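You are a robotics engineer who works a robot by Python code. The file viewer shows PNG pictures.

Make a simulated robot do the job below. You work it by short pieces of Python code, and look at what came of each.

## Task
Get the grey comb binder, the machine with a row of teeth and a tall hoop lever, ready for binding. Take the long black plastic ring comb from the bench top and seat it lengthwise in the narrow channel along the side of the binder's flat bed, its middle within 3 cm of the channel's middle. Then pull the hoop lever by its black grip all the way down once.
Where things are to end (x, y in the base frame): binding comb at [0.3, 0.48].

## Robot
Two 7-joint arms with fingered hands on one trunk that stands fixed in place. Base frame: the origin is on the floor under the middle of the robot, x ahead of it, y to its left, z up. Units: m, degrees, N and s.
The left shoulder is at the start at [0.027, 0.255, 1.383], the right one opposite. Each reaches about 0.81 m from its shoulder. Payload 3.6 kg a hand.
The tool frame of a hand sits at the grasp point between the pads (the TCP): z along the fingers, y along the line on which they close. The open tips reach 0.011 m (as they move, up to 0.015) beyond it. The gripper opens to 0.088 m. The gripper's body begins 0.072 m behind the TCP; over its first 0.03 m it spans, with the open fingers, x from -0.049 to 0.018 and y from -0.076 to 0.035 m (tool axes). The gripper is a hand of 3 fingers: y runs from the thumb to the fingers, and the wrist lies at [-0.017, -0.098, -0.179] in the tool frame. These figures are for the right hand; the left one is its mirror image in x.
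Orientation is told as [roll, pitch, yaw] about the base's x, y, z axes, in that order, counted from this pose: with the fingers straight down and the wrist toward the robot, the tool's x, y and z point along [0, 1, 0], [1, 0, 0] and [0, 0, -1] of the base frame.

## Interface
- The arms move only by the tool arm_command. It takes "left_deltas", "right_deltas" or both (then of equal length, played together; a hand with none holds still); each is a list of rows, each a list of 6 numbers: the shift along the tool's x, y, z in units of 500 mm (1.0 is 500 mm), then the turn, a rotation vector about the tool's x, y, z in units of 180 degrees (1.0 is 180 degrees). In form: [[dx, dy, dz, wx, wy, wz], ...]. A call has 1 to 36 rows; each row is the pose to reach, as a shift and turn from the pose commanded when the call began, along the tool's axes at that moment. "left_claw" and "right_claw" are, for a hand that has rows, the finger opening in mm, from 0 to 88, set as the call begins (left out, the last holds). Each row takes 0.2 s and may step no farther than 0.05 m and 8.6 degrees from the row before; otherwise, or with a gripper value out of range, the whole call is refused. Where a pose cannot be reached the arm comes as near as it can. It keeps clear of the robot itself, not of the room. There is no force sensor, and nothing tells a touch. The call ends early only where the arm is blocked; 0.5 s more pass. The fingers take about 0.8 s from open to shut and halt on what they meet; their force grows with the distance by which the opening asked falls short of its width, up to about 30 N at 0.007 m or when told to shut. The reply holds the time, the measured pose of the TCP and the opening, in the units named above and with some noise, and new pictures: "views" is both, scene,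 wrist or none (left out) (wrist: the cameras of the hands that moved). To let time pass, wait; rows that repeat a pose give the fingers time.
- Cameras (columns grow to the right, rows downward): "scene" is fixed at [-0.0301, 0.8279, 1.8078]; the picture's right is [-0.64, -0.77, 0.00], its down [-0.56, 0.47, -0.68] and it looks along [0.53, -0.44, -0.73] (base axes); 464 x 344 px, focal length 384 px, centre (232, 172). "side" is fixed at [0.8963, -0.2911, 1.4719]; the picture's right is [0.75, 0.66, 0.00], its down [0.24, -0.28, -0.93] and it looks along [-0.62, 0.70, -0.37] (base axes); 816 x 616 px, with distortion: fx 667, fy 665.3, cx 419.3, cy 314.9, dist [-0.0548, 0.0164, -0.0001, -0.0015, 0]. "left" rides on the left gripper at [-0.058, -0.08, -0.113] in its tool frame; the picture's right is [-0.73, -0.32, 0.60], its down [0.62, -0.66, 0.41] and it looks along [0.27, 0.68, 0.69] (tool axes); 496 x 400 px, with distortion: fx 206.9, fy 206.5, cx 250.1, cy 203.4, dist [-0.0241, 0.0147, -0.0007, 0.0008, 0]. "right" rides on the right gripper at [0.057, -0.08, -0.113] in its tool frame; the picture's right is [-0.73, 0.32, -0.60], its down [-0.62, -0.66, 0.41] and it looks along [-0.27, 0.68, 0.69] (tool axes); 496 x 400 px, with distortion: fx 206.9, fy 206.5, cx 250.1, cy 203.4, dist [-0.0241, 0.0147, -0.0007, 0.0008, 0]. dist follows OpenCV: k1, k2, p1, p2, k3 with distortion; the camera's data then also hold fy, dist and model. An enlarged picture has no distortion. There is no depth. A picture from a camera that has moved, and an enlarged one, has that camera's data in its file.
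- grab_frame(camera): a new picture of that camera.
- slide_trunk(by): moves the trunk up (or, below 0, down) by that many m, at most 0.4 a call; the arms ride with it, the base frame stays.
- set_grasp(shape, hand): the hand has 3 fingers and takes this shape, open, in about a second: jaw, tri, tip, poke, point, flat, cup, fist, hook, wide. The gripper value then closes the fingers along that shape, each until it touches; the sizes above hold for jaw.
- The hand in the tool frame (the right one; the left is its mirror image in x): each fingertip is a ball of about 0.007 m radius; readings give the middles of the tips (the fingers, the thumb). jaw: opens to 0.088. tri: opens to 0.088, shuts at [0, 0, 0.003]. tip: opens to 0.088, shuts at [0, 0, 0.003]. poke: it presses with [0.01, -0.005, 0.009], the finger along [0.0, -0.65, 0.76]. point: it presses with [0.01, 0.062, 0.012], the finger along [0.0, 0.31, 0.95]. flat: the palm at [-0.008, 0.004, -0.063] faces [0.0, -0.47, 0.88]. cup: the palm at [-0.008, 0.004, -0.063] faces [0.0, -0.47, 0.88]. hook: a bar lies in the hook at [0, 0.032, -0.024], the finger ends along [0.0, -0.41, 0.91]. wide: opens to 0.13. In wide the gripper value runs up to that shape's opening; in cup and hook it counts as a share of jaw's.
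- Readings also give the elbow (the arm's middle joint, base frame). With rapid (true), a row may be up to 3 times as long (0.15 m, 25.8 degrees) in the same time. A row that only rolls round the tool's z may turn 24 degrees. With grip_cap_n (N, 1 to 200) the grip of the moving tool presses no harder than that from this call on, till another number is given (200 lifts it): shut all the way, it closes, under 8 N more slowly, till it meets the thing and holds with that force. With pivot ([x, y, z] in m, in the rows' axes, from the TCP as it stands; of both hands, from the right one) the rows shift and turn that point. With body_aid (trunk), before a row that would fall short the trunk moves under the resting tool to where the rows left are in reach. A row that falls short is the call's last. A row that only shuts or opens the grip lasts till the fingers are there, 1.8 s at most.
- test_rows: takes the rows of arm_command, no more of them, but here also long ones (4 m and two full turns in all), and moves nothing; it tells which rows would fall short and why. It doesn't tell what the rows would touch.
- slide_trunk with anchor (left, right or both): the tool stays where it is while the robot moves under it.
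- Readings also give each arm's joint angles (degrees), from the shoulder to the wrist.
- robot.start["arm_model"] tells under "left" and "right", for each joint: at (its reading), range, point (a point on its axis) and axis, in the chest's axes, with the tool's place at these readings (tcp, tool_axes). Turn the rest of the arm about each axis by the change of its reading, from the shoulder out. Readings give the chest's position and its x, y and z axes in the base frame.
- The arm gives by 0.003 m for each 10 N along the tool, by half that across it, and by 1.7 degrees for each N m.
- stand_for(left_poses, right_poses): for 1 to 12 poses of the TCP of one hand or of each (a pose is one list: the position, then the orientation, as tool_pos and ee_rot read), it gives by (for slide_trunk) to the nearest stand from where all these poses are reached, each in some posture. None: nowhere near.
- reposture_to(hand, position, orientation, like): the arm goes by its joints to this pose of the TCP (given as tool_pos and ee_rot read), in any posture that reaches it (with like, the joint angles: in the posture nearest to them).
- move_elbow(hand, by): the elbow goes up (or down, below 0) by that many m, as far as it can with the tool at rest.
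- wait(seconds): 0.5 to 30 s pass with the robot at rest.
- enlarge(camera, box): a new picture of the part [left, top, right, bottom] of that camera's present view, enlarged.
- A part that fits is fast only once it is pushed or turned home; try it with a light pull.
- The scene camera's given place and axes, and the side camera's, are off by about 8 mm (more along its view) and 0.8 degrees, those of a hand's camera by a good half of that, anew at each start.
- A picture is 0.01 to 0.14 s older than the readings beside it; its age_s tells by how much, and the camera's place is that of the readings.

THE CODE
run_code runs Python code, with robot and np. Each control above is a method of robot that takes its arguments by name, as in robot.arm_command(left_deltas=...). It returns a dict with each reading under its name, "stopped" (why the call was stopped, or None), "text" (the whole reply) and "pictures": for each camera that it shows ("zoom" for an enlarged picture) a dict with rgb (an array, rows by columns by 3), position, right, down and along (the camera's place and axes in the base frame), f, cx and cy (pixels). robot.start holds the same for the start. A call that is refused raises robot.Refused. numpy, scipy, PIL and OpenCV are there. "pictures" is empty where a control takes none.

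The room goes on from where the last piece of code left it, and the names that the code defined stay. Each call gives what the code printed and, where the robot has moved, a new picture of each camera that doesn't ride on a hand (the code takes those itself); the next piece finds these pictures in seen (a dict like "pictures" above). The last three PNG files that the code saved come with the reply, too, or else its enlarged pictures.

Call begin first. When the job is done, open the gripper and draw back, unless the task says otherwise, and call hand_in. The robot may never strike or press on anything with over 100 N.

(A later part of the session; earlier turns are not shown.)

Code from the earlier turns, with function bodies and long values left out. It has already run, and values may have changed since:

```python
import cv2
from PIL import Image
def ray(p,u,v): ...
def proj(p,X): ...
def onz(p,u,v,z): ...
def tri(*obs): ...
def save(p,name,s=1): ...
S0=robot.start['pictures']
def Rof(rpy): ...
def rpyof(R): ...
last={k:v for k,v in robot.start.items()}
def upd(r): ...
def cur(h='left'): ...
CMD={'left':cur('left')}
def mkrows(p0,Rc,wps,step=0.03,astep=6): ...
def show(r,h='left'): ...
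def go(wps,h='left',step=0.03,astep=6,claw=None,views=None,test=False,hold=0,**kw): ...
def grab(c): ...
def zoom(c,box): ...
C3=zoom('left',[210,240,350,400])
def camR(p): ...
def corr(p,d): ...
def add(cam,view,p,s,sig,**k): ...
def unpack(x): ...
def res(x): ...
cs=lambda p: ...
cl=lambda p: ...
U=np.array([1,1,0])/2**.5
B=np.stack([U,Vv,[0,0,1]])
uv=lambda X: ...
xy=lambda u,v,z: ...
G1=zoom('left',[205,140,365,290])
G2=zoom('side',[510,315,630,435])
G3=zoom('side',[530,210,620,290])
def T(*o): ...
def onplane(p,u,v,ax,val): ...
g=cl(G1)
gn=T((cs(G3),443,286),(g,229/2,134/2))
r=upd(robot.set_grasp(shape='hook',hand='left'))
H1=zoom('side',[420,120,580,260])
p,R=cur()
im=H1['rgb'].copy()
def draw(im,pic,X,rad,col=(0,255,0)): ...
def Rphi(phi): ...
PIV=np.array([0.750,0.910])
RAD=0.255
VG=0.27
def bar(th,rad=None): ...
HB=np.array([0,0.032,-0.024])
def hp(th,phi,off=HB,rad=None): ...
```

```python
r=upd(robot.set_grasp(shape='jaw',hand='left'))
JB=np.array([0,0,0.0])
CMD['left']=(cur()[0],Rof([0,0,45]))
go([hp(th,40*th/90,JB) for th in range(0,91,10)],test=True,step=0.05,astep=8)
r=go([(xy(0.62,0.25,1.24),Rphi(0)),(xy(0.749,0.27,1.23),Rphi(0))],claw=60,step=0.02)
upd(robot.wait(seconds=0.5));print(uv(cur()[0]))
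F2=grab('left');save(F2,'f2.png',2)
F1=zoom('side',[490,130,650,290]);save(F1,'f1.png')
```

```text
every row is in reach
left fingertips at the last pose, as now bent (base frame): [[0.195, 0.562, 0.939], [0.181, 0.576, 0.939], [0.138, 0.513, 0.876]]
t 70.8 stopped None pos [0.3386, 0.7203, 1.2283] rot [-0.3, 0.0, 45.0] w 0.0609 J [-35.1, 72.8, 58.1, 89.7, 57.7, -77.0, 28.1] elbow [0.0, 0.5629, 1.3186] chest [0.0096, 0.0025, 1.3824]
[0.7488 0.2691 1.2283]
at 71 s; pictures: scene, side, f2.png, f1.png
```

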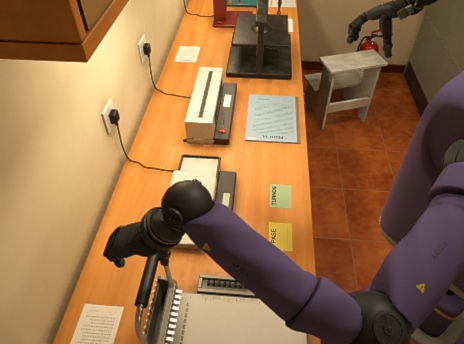

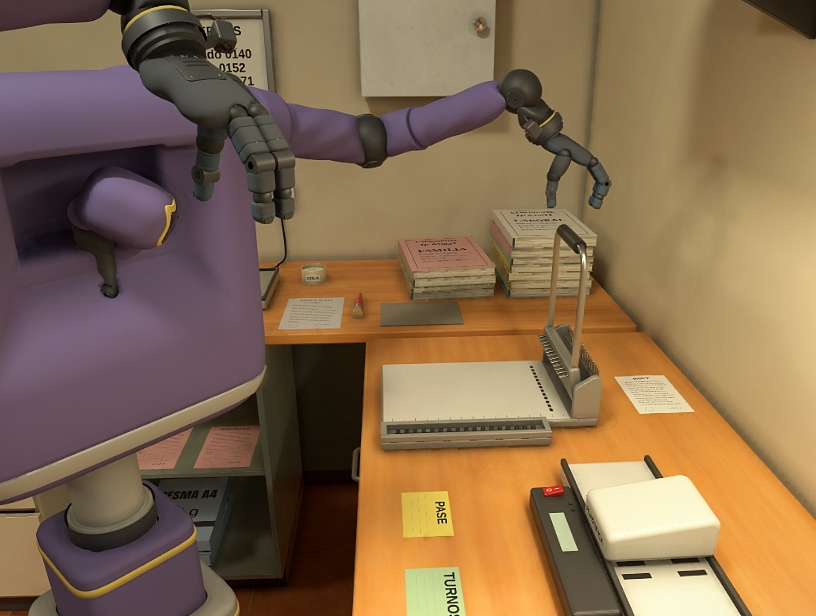

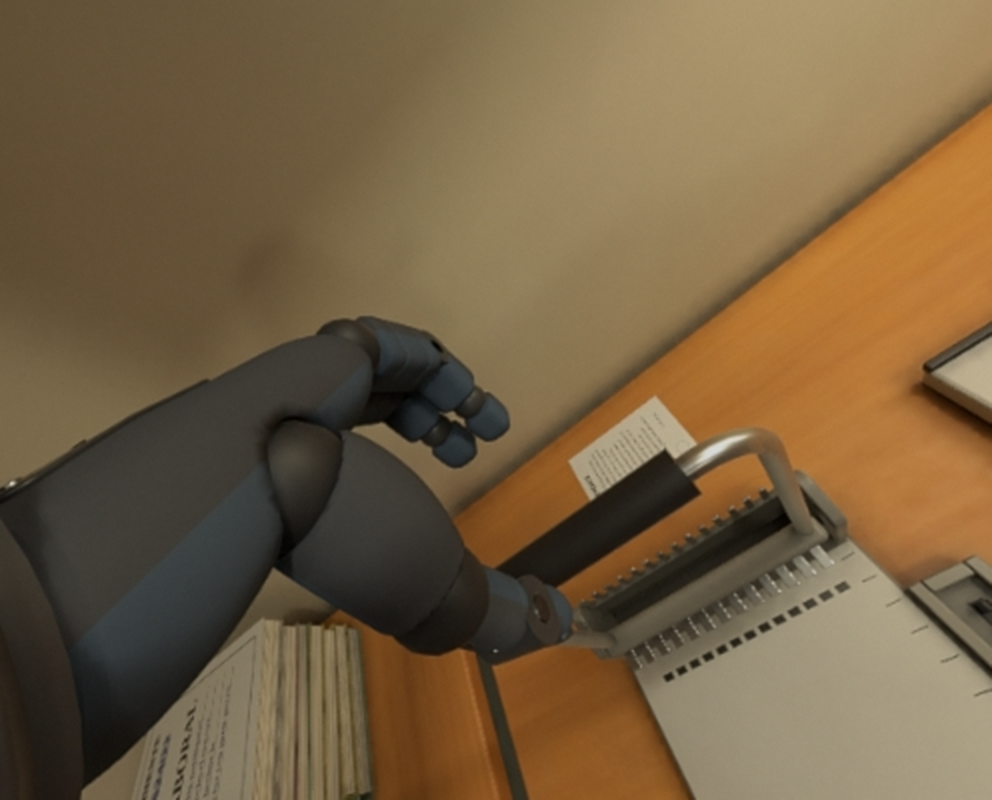

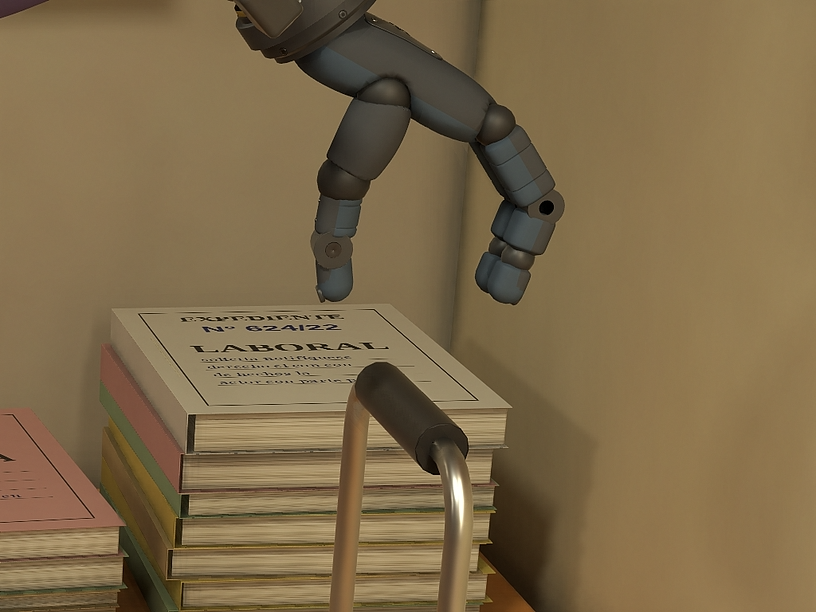

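```python
print(T((cs(G3),443,286),(cl(F2),683/2,472/2)))
r=go([(xy(0.7495,0.27,1.164),Rphi(0))],step=0.01,hold=2)
F0=zoom('side',[520,170,640,270]);save(F0,'f0.png')
r=go([CMD['left']],claw=0,grip_cap_n=30,hold=5)
print(uv(cur()[0]),last['left_fingertips'])
F2=grab('left');save(F2,'f2.png',2)
F1=zoom('side',[520,170,640,270]);save(F1,'f1.png')
```

```text
(array([0.7496, 0.2165, 1.1651]), [0.0001, 0.0001])
t 73.1 stopped None pos [0.3391, 0.7213, 1.1618] rot [-0.3, 0.1, 45.0] w 0.0609 J [-35.3, 69.6, 49.2, 89.1, 55.3, -67.7, 30.6] elbow [-0.0093, 0.5555, 1.3019] chest [0.0094, 0.0024, 1.3824]
t 76.8 stopped None pos [0.3389, 0.721, 1.1614] rot [-0.2, 0.1, 45.0] w 0.0143 J [-35.3, 69.3, 49.4, 89.5, 55.0, -67.9, 30.6] elbow [-0.0103, 0.5518, 1.2999] chest [0.0106, 0.0041, 1.3808]
[0.7495 0.2702 1.1614] [[-0.0102, 0.0151, 0.0047], [0.0097, 0.0146, 0.0039], [-0.0009, -0.0163, 0.0015]]
at 77 s; pictures: scene, side, f0.png, f2.png, f1.png
```

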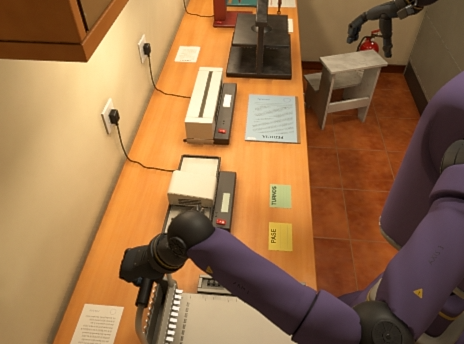

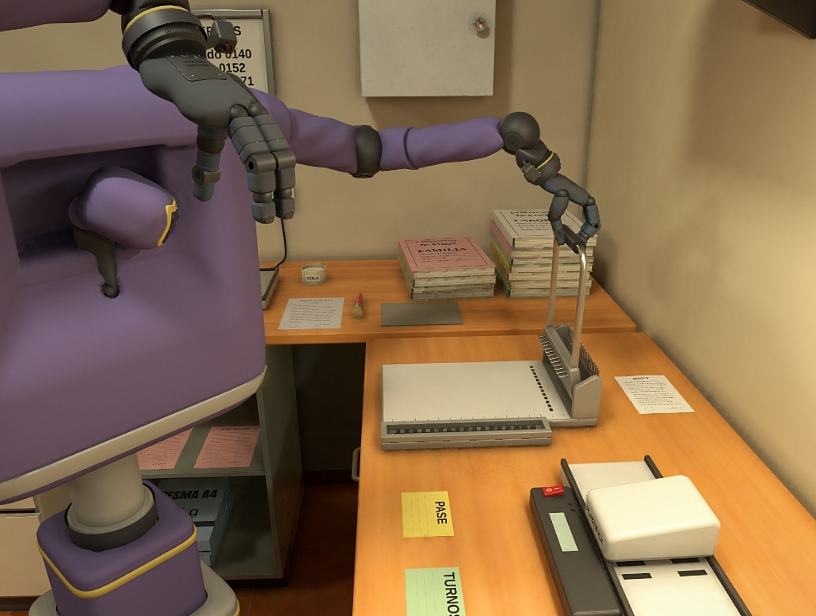

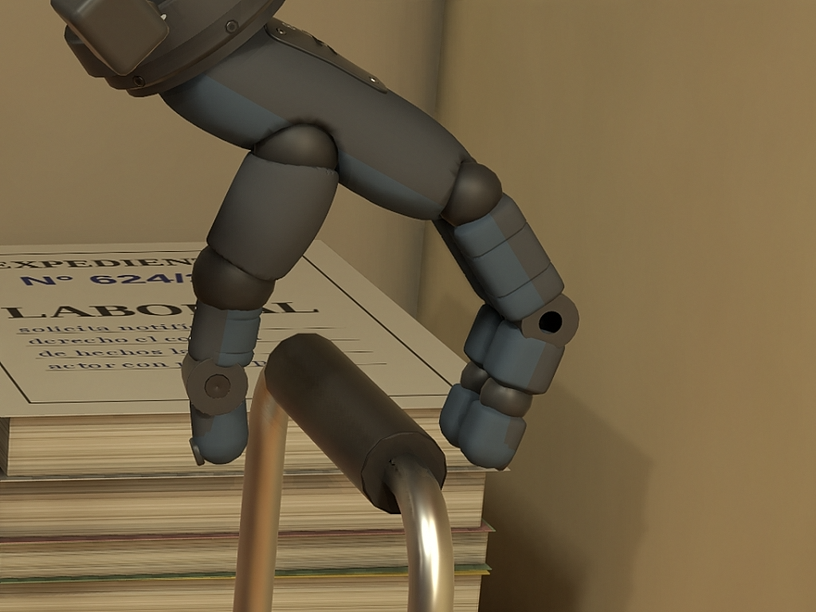

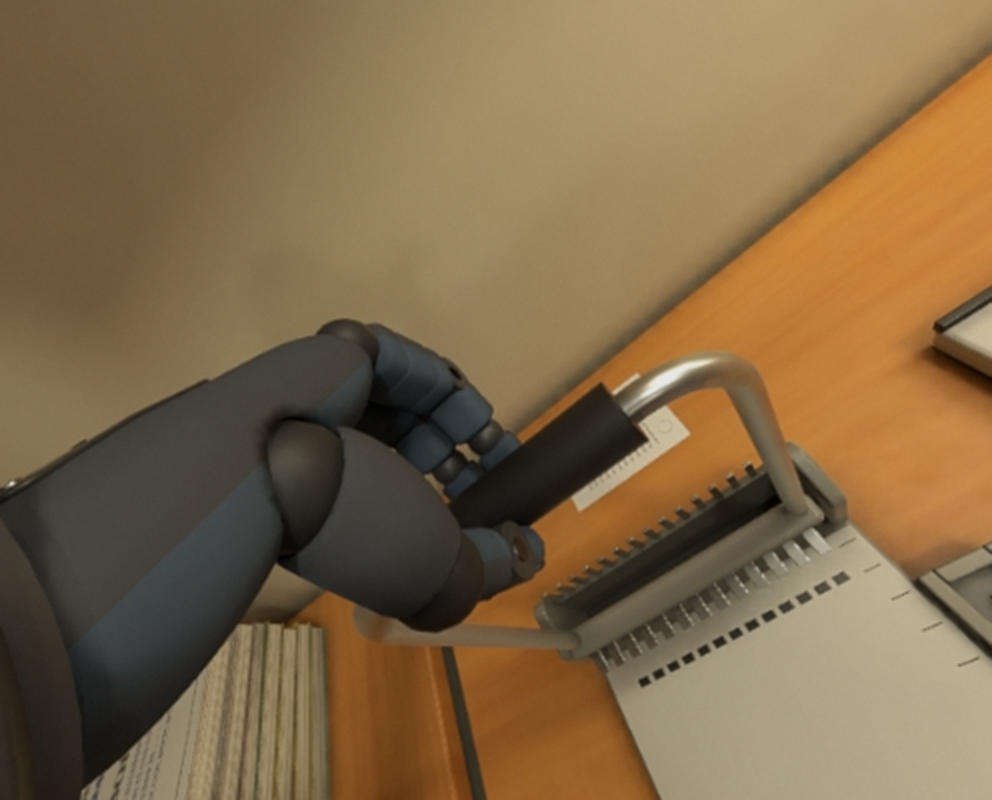

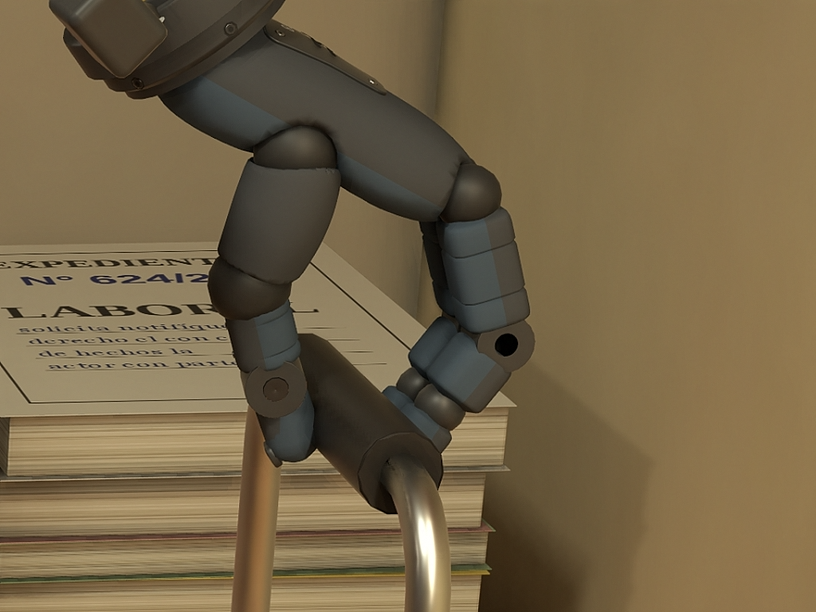

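```python
CMD['left']=(CMD['left'][0]+np.array([0,0,-0.002]),CMD['left'][1])
JB=np.array([0,0,-0.003])
phi=lambda th:40*th/90
def stat(name='f1.png'):
    p,R=cur();c=CMD['left'][0]
    print('tcp',uv(p),'err',uv(p-c),'tips',last['left_fingertips'])
    q=proj(cs(S0['side']),p)[0]
    Z=zoom('side',[int(q[0]-65),int(q[1]-55),int(q[0]+75),int(q[1]+50)]);save(Z,name);return Z
r=go([hp(th,phi(th),JB) for th in np.arange(2,20.1,2)],hold=1)
Z20=stat()
W20=grab('left');save(W20,'f2.png',2)
```

```text
t 79.3 stopped None pos [0.279, 0.6606, 1.1442] rot [-0.1, -9.4, 45.1] w 0.013 J [-42.4, 47.3, 57.9, 116.8, 39.2, -68.4, 35.2] elbow [-0.0914, 0.4997, 1.2339] chest [0.011, 0.0046, 1.3829]
tcp [0.6644 0.2698 1.1442] err [ 0.0011 -0.0002 -0.0025] tips [[-0.0102, 0.0151, 0.0047], [0.0097, 0.0146, 0.0039], [-0.0009, -0.0163, 0.0015]]
at 79 s; pictures: scene, side, f1.png, f2.png
```

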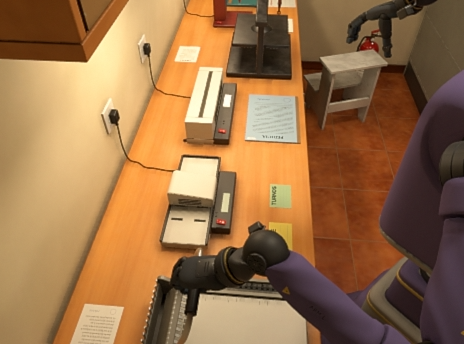

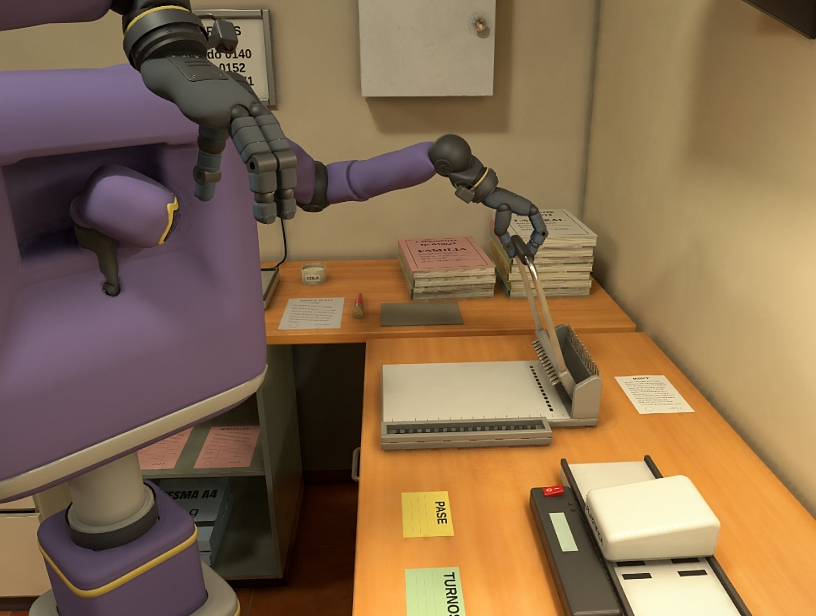

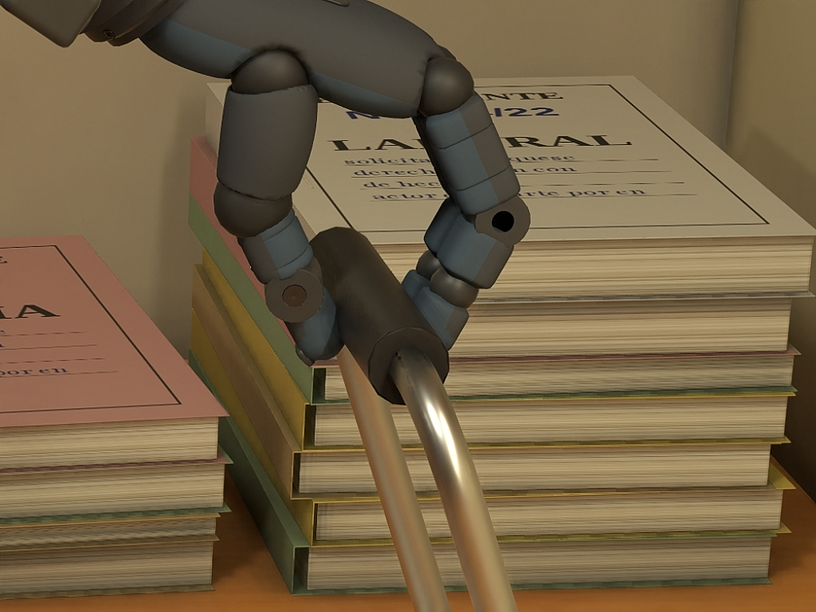

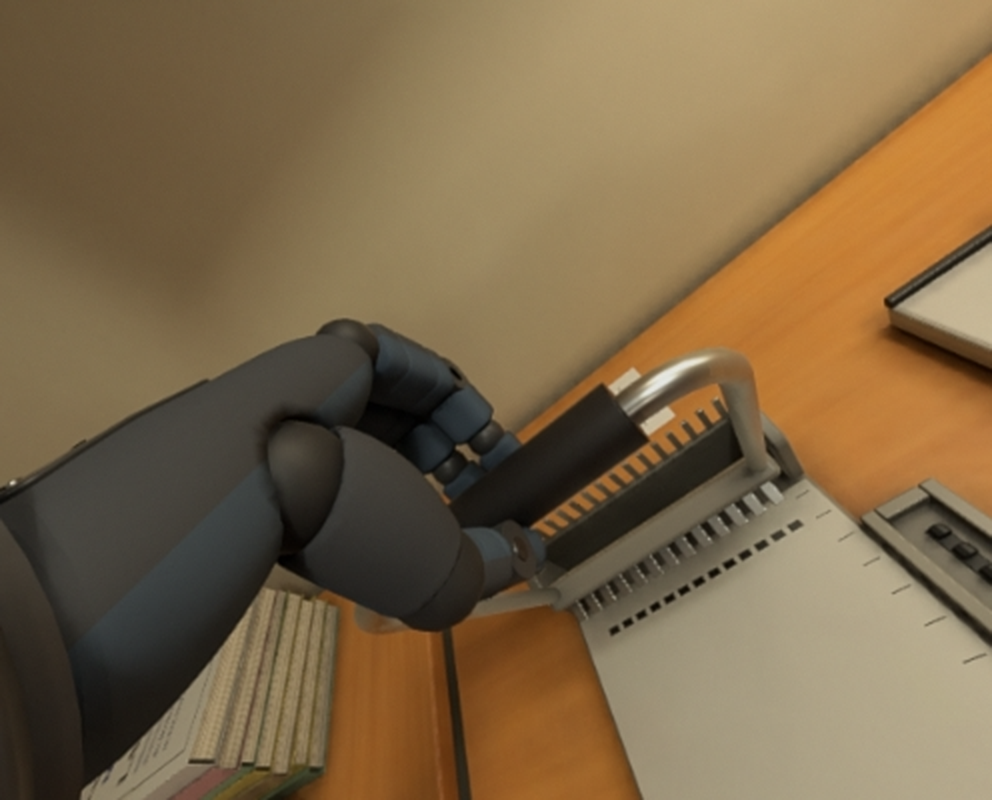

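```python
track=[onplane(cs(G3),443,286,1,0.216),onplane(cs(Z20),408.5,365,1,0.216)];print(track,uv(bar(20)))
PIV=np.array([0.753,0.907]);RAD=0.258
r=go([hp(th,phi(th),JB) for th in np.arange(22,40.1,2)],hold=1)
Z40=stat()
Y40=zoom('side',[490,315,630,435]);save(Y40,'f2.png')
```

```text
[array([0.7496, 0.216 , 1.1653]), array([0.6623, 0.216 , 1.1473])] [0.6628 0.27   1.1496]
t 81.9 stopped None pos [0.2267, 0.6087, 1.1004] rot [-0.1, -18.2, 45.2] w 0.0132 J [-46.9, 26.2, 53.9, 130.9, 23.6, -56.2, 35.3] elbow [-0.1634, 0.416, 1.1917] chest [0.0113, 0.0046, 1.3824]
tcp [0.5907 0.2701 1.1004] err [ 0.0026  0.0001 -0.0014] tips [[-0.0101, 0.0141, 0.0029], [0.0099, 0.015, 0.0032], [-0.0011, -0.0172, 0.0017]]
at 82 s; pictures: scene, side, f1.png, f2.png
```

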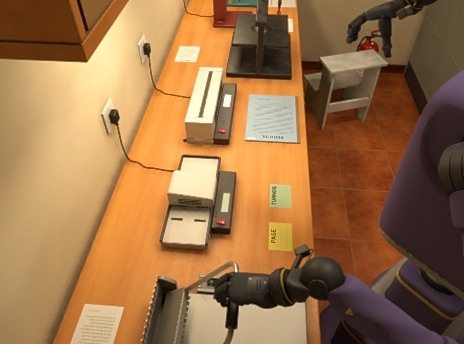

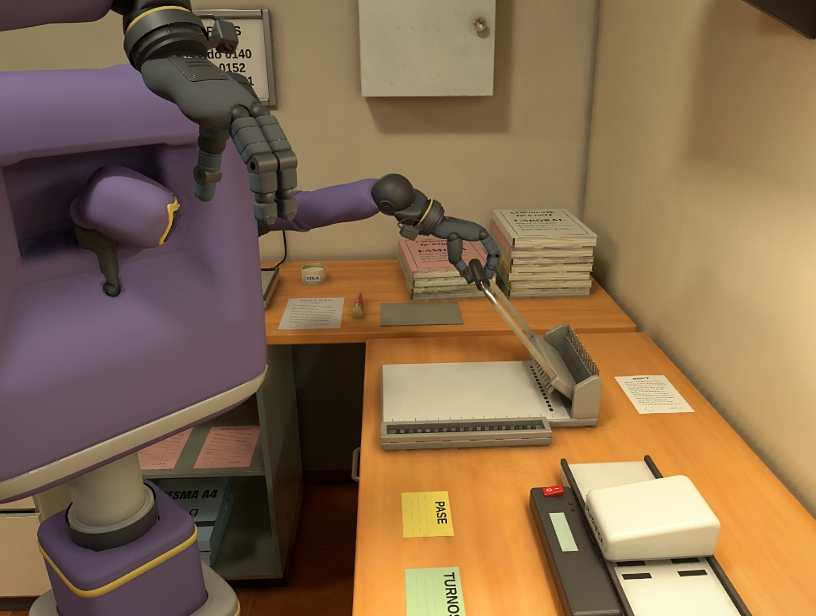

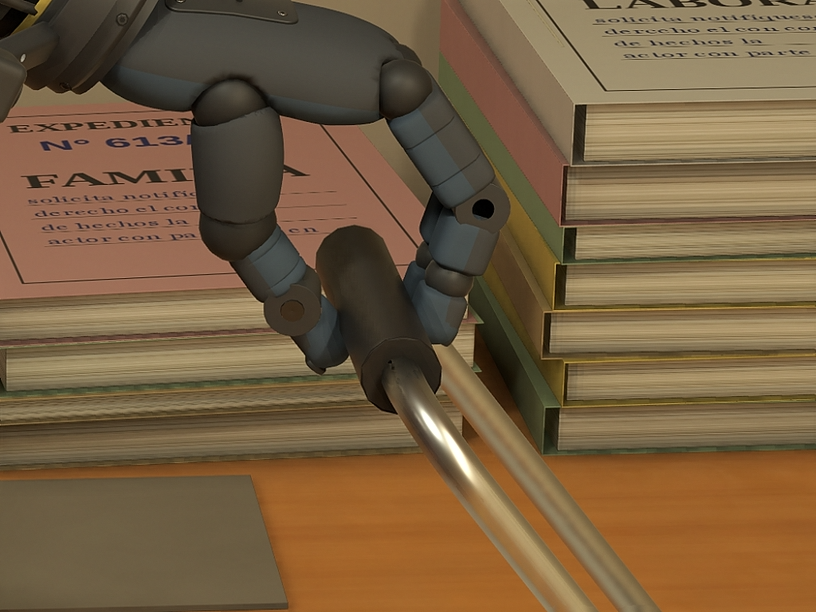

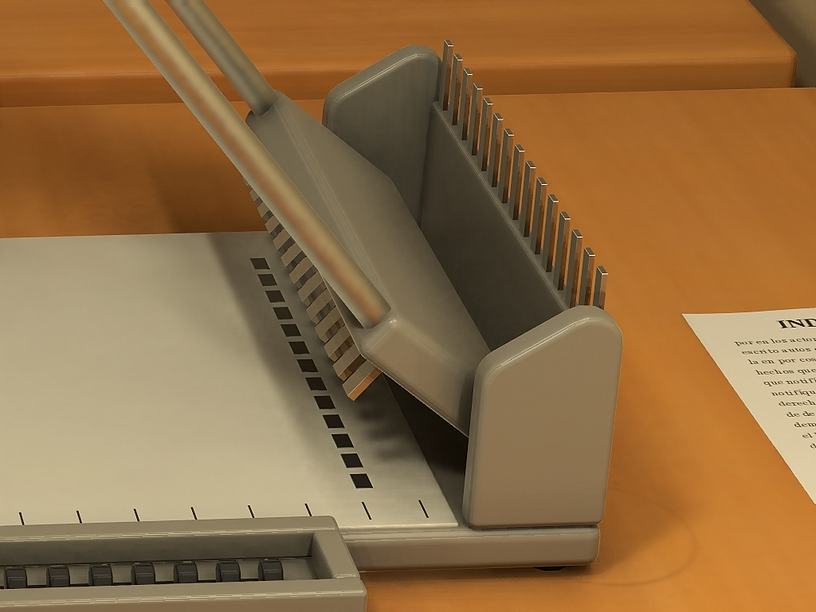

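```python
a0=np.array([0.7492,0.9605]);b0=np.array([0.7496,1.1653])
a1=onplane(cs(Y40),372,312,1,0.1812)[[0,2]];b1=onplane(cs(Z40),401,375,1,0.216)[[0,2]]
print(a1,b1,np.linalg.norm(b0-a0),np.linalg.norm(b1-a1))
ang=np.arctan2(*(b1-a1)[::-1])-np.arctan2(*(b0-a0)[::-1]);print(np.degrees(ang))
Rm=np.array([[np.cos(ang),-np.sin(ang)],[np.sin(ang),np.cos(ang)]])
for x0_,x1_ in((a0,a1),(b0,b1)): 
    c=np.linalg.solve(np.eye(2)-Rm,x1_-Rm@x0_);print('pivot',c,np.linalg.norm(b0-c),np.linalg.norm(b1-c))
print('2nd bench edge',uv(onz(cs(S0['side']),300,338,.853)),'device',uv(onz(cs(S0['side']),265,310,.853)),'elbow',uv(np.array(last['left_elbow'])))
```

```text
[0.7126 0.9433] [0.5892 1.1032] 0.20480039062462746 0.20198623492021328
37.776843893252014
pivot [0.756  0.8985] 0.26687621561510966 0.26406301629508633
pivot [0.7601 0.8999] 0.2656086353955267 0.26560863539552676
2nd bench edge [0.2264 0.5823 0.853 ] device [0.117  0.7669 0.853 ] elbow [0.1786 0.4097 1.1917]
at 82 s; pictures: none, as the robot has not moved
```

```python
PIV=np.array([0.758,0.900]);RAD=0.2645
r=go([hp(th,phi(th),JB) for th in np.arange(42,56.1,2)],hold=1)
print(uv(cur()[0]-CMD['left'][0]))
if np.linalg.norm(cur()[0]-hp(56,phi(56),JB)[0])<0.006:
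    r=go([hp(th,phi(th),JB) for th in np.arange(58,66.1,2)],hold=1)
Z66=stat()
Y66=zoom('side',[490,315,630,435]);save(Y66,'f2.png')
```

```text
t 84.0 stopped None pos [0.192, 0.5762, 1.0469] rot [-0.1, -25.8, 45.1] w 0.0132 J [-47.4, 8.0, 46.5, 130.6, 10.0, -36.5, 31.2] elbow [-0.1923, 0.3189, 1.166] chest [0.0104, 0.004, 1.3832]
[0.0032 0.0017 0.0017]
t 85.5 stopped None pos [0.1783, 0.5602, 1.007] rot [0.1, -30.1, 45.0] w 0.0127 J [-46.0, -0.7, 43.3, 125.0, 3.8, -22.3, 28.3] elbow [-0.1855, 0.2734, 1.1538] chest [0.0103, 0.0039, 1.3832]
tcp [0.5222 0.27   1.007 ] err [0.0044 0.     0.002 ] tips [[-0.0101, 0.0141, 0.0029], [0.0099, 0.015, 0.0032], [0.0003, -0.0168, 0.0025]]
at 86 s; pictures: scene, side, f1.png, f2.png
```

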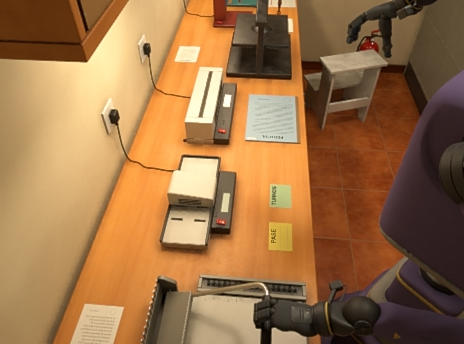

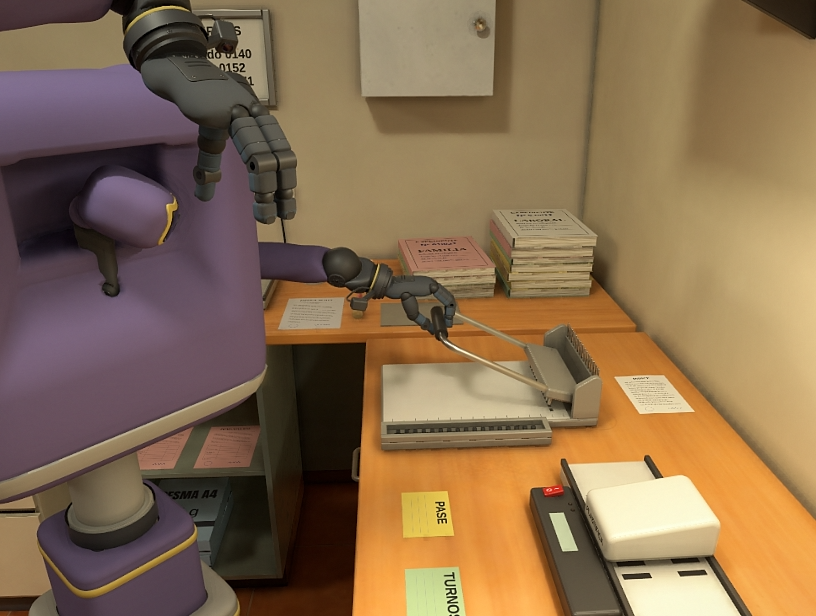

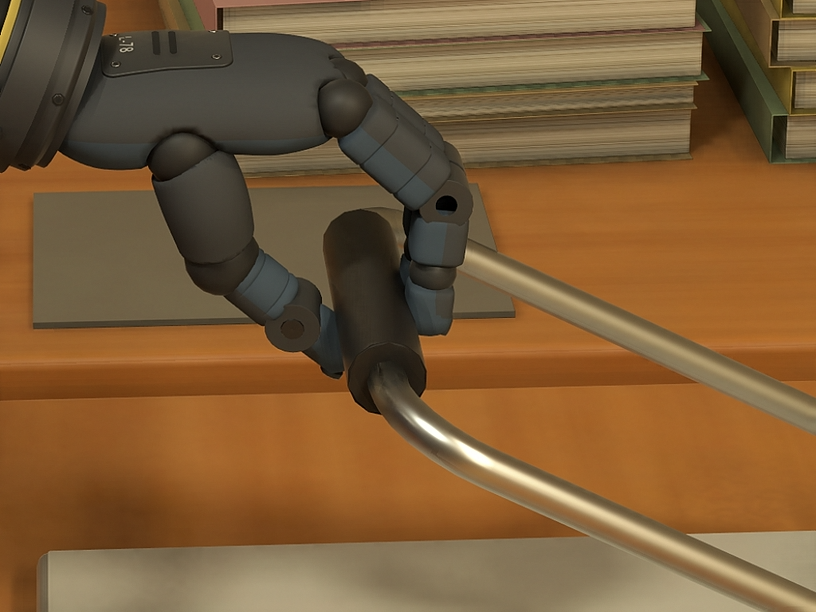

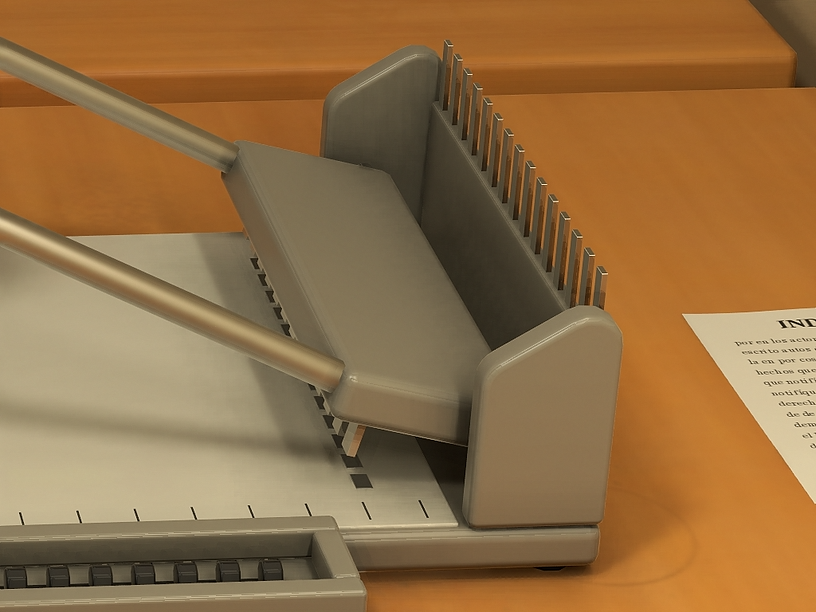

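```python
print(onplane(cs(Z66),387,378,1,0.216))
RAD=0.2615
def levang():
    Y=zoom('side',[400,330,620,450])
    # darkest blob = near end of the grip is not needed; compare block region
    return Y
def lag(th):
    t=np.radians(th);tan=-np.cos(t)*U-np.sin(t)*np.array([0,0,1.])
    return float(tan@(hp(th,phi(th),JB)[0]-cur()[0]))
TH=66
for th in (69,72,74,76,77.5):
    r=go([hp(th,phi(th),JB)],step=0.005,hold=1);TH=th
    print(th,'lag',lag(th),last['left_fingertips'])
    if lag(th)>0.0075 or r['stopped']: break
Za=stat()
Ya=zoom('side',[490,315,630,435]);save(Ya,'f2.png')
```

```text
[0.5201 0.216  1.012 ]
t 86.5 stopped None pos [0.1749, 0.5569, 0.9941] rot [-0.3, -31.2, 45.4] w 0.0131 J [-45.9, -1.6, 41.9, 122.4, -0.9, -18.0, 31.9] elbow [-0.1858, 0.2664, 1.1515] chest [0.0103, 0.0026, 1.3823]
69 lag 0.0035090641018462043 [[-0.0101, 0.0141, 0.0029], [0.0099, 0.015, 0.0032], [0.0, -0.0155, 0.0026]]
t 87.5 stopped None pos [0.1729, 0.5538, 0.9813] rot [-0.1, -32.3, 45.1] w 0.0134 J [-45.2, -2.9, 41.2, 119.6, -4.9, -14.0, 34.1] elbow [-0.1851, 0.2622, 1.1519] chest [0.0094, 0.0031, 1.3823]
72 lag 0.0038041483511245095 [[-0.0101, 0.0141, 0.0029], [0.0099, 0.015, 0.0032], [-0.0002, -0.0137, 0.0008]]
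t 88.2 stopped None pos [0.1712, 0.5534, 0.9739] rot [0.0, -33.2, 45.0] w 0.0135 J [-44.8, -3.7, 40.8, 117.9, -9.2, -11.5, 37.2] elbow [-0.1824, 0.2548, 1.1502] chest [0.0092, 0.002, 1.382]
74 lag 0.005304882207618795 [[-0.0101, 0.0141, 0.0029], [0.0099, 0.015, 0.0032], [-0.0008, -0.0133, 0.0008]]
t 89.0 stopped None pos [0.169, 0.5518, 0.9644] rot [0.0, -33.9, 45.1] w 0.0133 J [-44.2, -4.4, 40.4, 115.9, -15.2, -9.0, 42.1] elbow [-0.1816, 0.2517, 1.1448] chest [0.0093, 0.0024, 1.3823]
76 lag 0.004429644464750314 [[-0.0101, 0.0141, 0.0029], [0.0099, 0.015, 0.0032], [-0.0008, -0.0118, 0.001]]
t 89.6 stopped None pos [0.1687, 0.5497, 0.9585] rot [-0.3, -34.7, 45.2] w 0.014 J [-43.2, -5.5, 40.8, 114.1, -15.9, -6.5, 41.7] elbow [-0.1754, 0.2439, 1.1434] chest [0.0098, 0.0037, 1.3819]
77.5 lag 0.005048398608980362 [[-0.0099, 0.0132, 0.0036], [0.0099, 0.015, 0.0032], [-0.0008, -0.0118, 0.001]]
tcp [0.508  0.2694 0.9585] err [ 0.0036 -0.0006  0.0044] tips [[-0.0099, 0.0132, 0.0036], [0.0099, 0.015, 0.0032], [-0.0008, -0.0118, 0.001]]
at 90 s; pictures: scene, side, f1.png, f2.png
```

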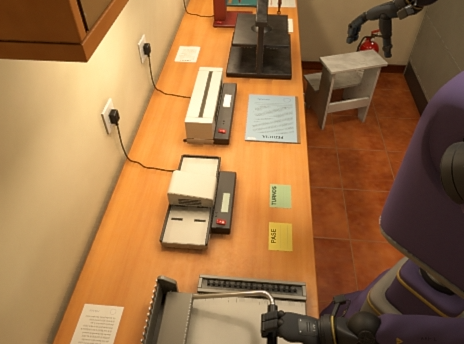

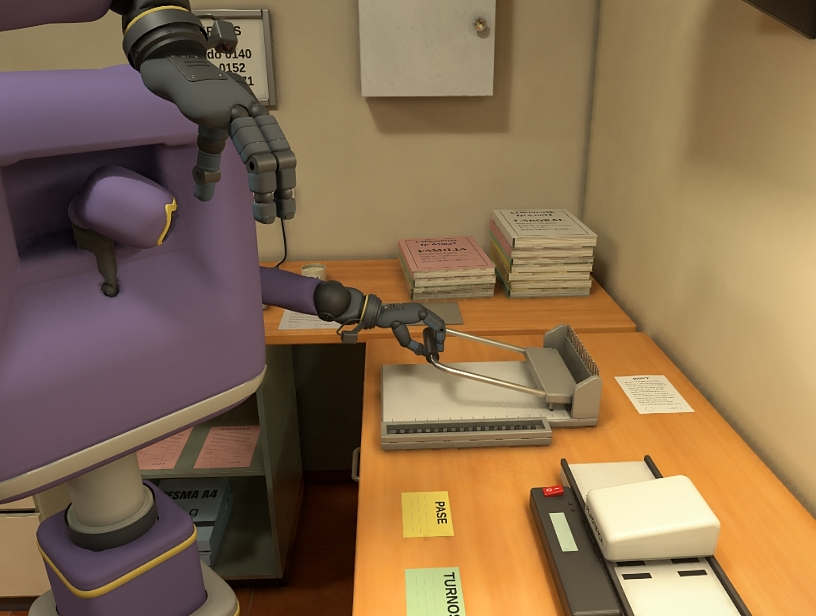

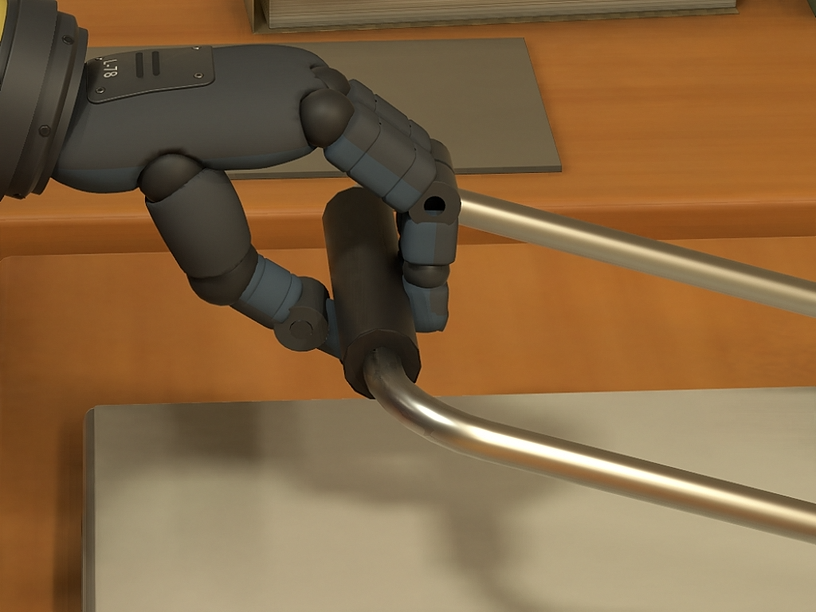

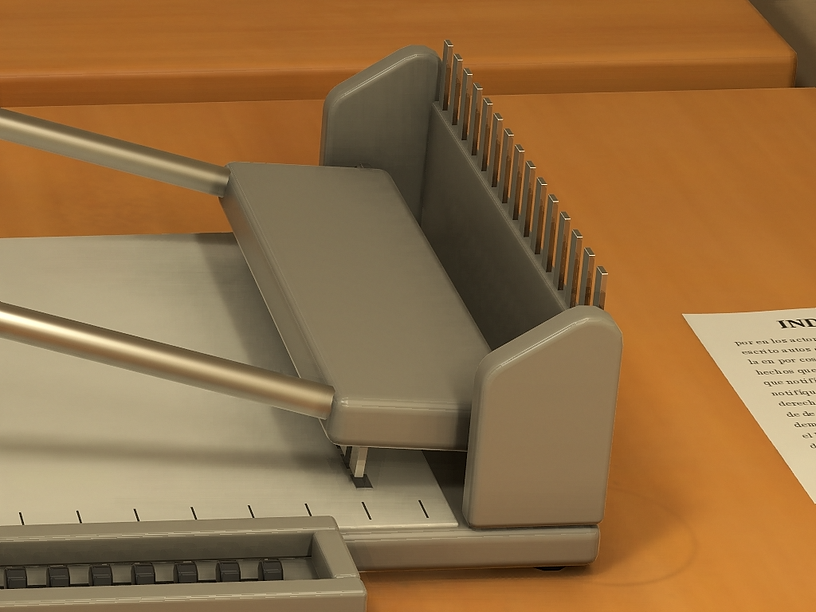

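```python
def angof(X): return np.degrees(np.arctan2(PIV[0]-X[0],X[2]-PIV[1])),np.hypot(PIV[0]-X[0],X[2]-PIV[1])
X=onplane(cs(Za),383,364,1,0.216);print(X,angof(X))
def rodang():
    Y=zoom('side',[420,340,570,430]);g=Y['rgb'].astype(float)
    out=[]
    # brightest line of the near rod, sampled in a few columns
    for col in (230,300,380):
        s=g[:,col-4:col+5].mean((1,2));r0=100;k=r0+int(np.argmax(s[r0:450]))
        out.append(round(angof(onplane(cs(Y),col,k,1,0.1812))[0],2))
    return out,Y
o,Y=rodang();print(o)
for th in (79,80.5):
    r=go([hp(th,phi(th),JB)],step=0.004,hold=1);TH=th
    o,Y=rodang()
    print(th,'lag',lag(th),last['left_fingertips'],o)
    if lag(th)>0.009 or r['stopped']: break
Zb=stat()
Yb=zoom('side',[490,315,630,435]);save(Yb,'f2.png');save(Y,'f3.png')
```

```text
[0.5053 0.216  0.9693] (np.float64(74.67009220089754), np.float64(0.26200489045292613))
[np.float64(74.76), np.float64(75.03), np.float64(75.37)]
t 90.3 stopped None pos [0.1675, 0.55, 0.9518] rot [0.1, -35.2, 45.0] w 0.0141 J [-42.1, -6.6, 41.3, 112.5, -16.7, -4.2, 41.0] elbow [-0.1701, 0.2398, 1.1395] chest [0.0101, 0.0038, 1.3819]
OFF 0.006153259184596411 0.13379548782447265 t: 90.3
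left_tool_pos: [0.1675, 0.55, 0.9518]
left_ee_rot: [0.1, -35.2, 45.0]
left_width: 0.0141
left_shape: jaw
left_fingertips: [[-0.0099, 0.0132, 0.0036], [0.0103, 0.0132, 0.0027], [-0.0008, -0.0118, 0.001]]
left_joint angles: [-42.1, -6.6, 41.3, 112.5, -16.7, -4.2, 41.0]
left_elbow: [-0.1701, 0.2398, 1.1395]
right_tool_pos: [0.4145, 0.0174, 1.3584]
right_ee_rot: [-0.1, 0.2, 0.0]
right_width: 0.0877
right_shape: jaw
right_fingertips: [[0.0096, 0.0508, 0.0024], [-0.0107, 0.0511, 0.0037], [-0.0004, -0.0515, 0.0008]]
right_joint angles: [110.7, 11.5, -81.0, 105.1, -105.1, 99.3, -88.9]
right_elbow: [0.3165, -0.2905, 1.4927]
left joints allow a turn about the tool's z of: [220.0, 0.0]
trunk travel left (down, up): [-0.525, 0.232]
chest position: [0.0101, 0.0038, 1.3819]
chest axes: [[0.9998, -0.0001, -0.0199], [0.0, 1.0, -0.0022], [0.0199, 0.0022, 0.9998]]
79 lag 0.00510163088722937 [[-0.0099, 0.0132, 0.0036], [0.0103, 0.0132, 0.0027], [-0.0008, -0.0118, 0.001]] [np.float64(76.15), np.float64(76.28), np.float64(76.59)]
t 91.5 stopped None pos [0.1665, 0.5469, 0.9404] rot [-0.3, -36.1, 45.1] w 0.0134 J [-40.7, -8.1, 42.1, 109.8, -17.5, -0.6, 40.3] elbow [-0.1621, 0.2304, 1.1371] chest [0.0112, 0.0037, 1.3843]
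80.5 lag 0.00010912515775500271 [[-0.0106, 0.0137, 0.0032], [0.0101, 0.0135, 0.003], [-0.0009, -0.009, -0.0006]] [np.float64(78.13), np.float64(78.3), np.float64(78.84)]
tcp [0.5044 0.269  0.9404] err [ 0.0026 -0.001  -0.0003] tips [[-0.0106, 0.0137, 0.0032], [0.0101, 0.0135, 0.003], [-0.0009, -0.009, -0.0006]]
at 91 s; pictures: scene, side, f1.png, f2.png, f3.png
```

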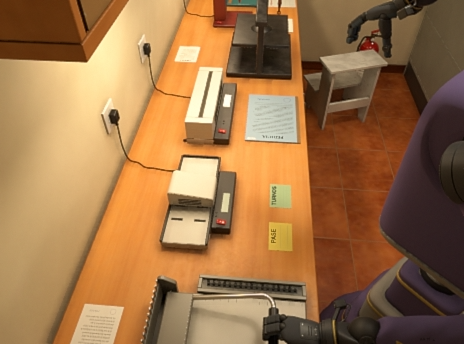

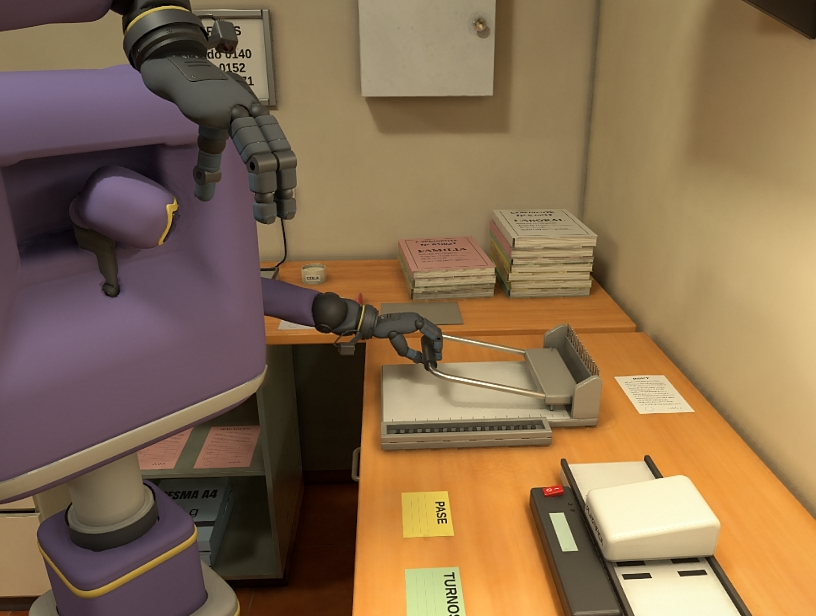

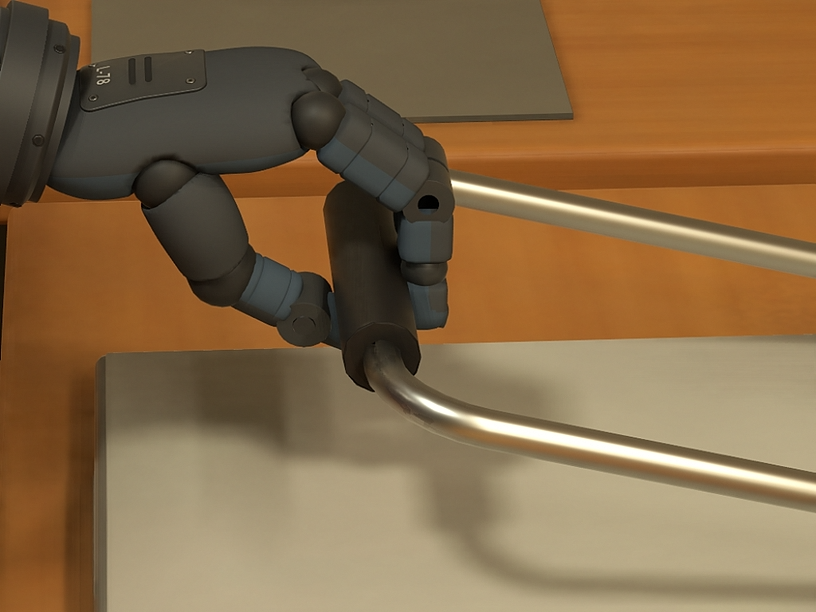

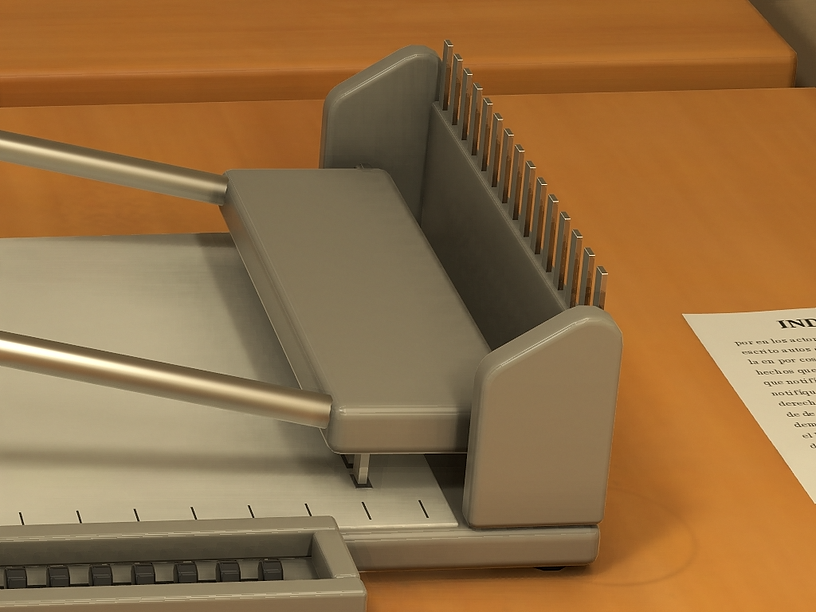

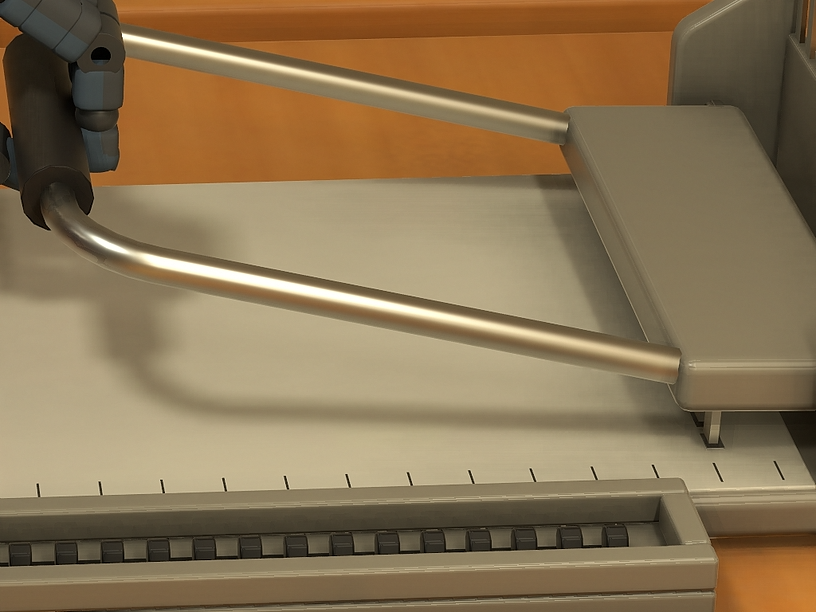

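```python
def go2(wps,**k):
    r=go(wps,**k) if False else None
    p0,Rc=CMD['left']
    rows=mkrows(p0,Rc,wps,k.pop('step',0.03),k.pop('astep',6));rows+=[rows[-1]]*k.pop('hold',0)
    r=upd(robot.arm_command(left_deltas=rows,**k));show(r)
    CMD['left']=wps[-1]
    if r['stopped']: print(r['text']);CMD['left']=cur()
    return r
prev=78.3
for th in (81.7,82.9,84.1,85.3):
    r=go2([hp(th,phi(th),JB)],step=0.003,hold=1);TH=th
    o,Y=rodang()
    print(th,'lag',lag(th),last['left_fingertips'],o)
    d=o[1]-prev;prev=o[1]
    if d<0.3 or lag(th)>0.005 or r['stopped']: break
Zb=stat()
Yb=zoom('side',[490,315,630,435]);save(Yb,'f2.png')
```

```text
t 94.4 stopped None pos [0.1649, 0.5461, 0.9357] rot [-0.2, -36.4, 45.2] w 0.0131 J [-53.1, 12.3, 22.7, 108.7, -82.4, -26.7, 121.9] elbow [-0.2042, 0.3317, 1.1847] chest [0.0106, 0.0039, 1.3823]
81.7 lag 0.0006152416916033968 [[-0.0106, 0.0137, 0.0032], [0.0101, 0.0135, 0.003], [0.0004, -0.0076, 0.0005]] [np.float64(79.09), np.float64(79.28), np.float64(79.6)]
t 95.1 stopped None pos [0.164, 0.5463, 0.9315] rot [-0.2, -37.1, 45.2] w 0.0132 J [-52.6, 12.2, 22.3, 107.3, -85.9, -27.2, 125.0] elbow [-0.2022, 0.3309, 1.1813] chest [0.0098, 0.0026, 1.382]
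82.9 lag 0.0018083996535294092 [[-0.0106, 0.0137, 0.0032], [0.0101, 0.0135, 0.003], [0.0006, -0.008, -0.0011]] [np.float64(79.76), np.float64(79.93), np.float64(80.24)]
t 95.8 stopped None pos [0.1661, 0.5462, 0.9304] rot [-0.2, -38.0, 45.3] w 0.0134 J [-52.1, 12.3, 21.9, 106.3, -88.6, -28.1, 127.6] elbow [-0.2018, 0.3317, 1.1803] chest [0.0094, 0.0023, 1.3828]
84.1 lag 0.006280077910350561 [[-0.0106, 0.0137, 0.0032], [0.0101, 0.0135, 0.003], [-0.0002, -0.0059, -0.0011]] [np.float64(79.66), np.float64(79.93), np.float64(80.24)]
tcp [0.5037 0.2688 0.9304] err [ 0.004  -0.0012  0.0059] tips [[-0.0106, 0.0137, 0.0032], [0.0101, 0.0135, 0.003], [-0.0002, -0.0059, -0.0011]]
at 96 s; pictures: scene, side, f1.png, f2.png
```

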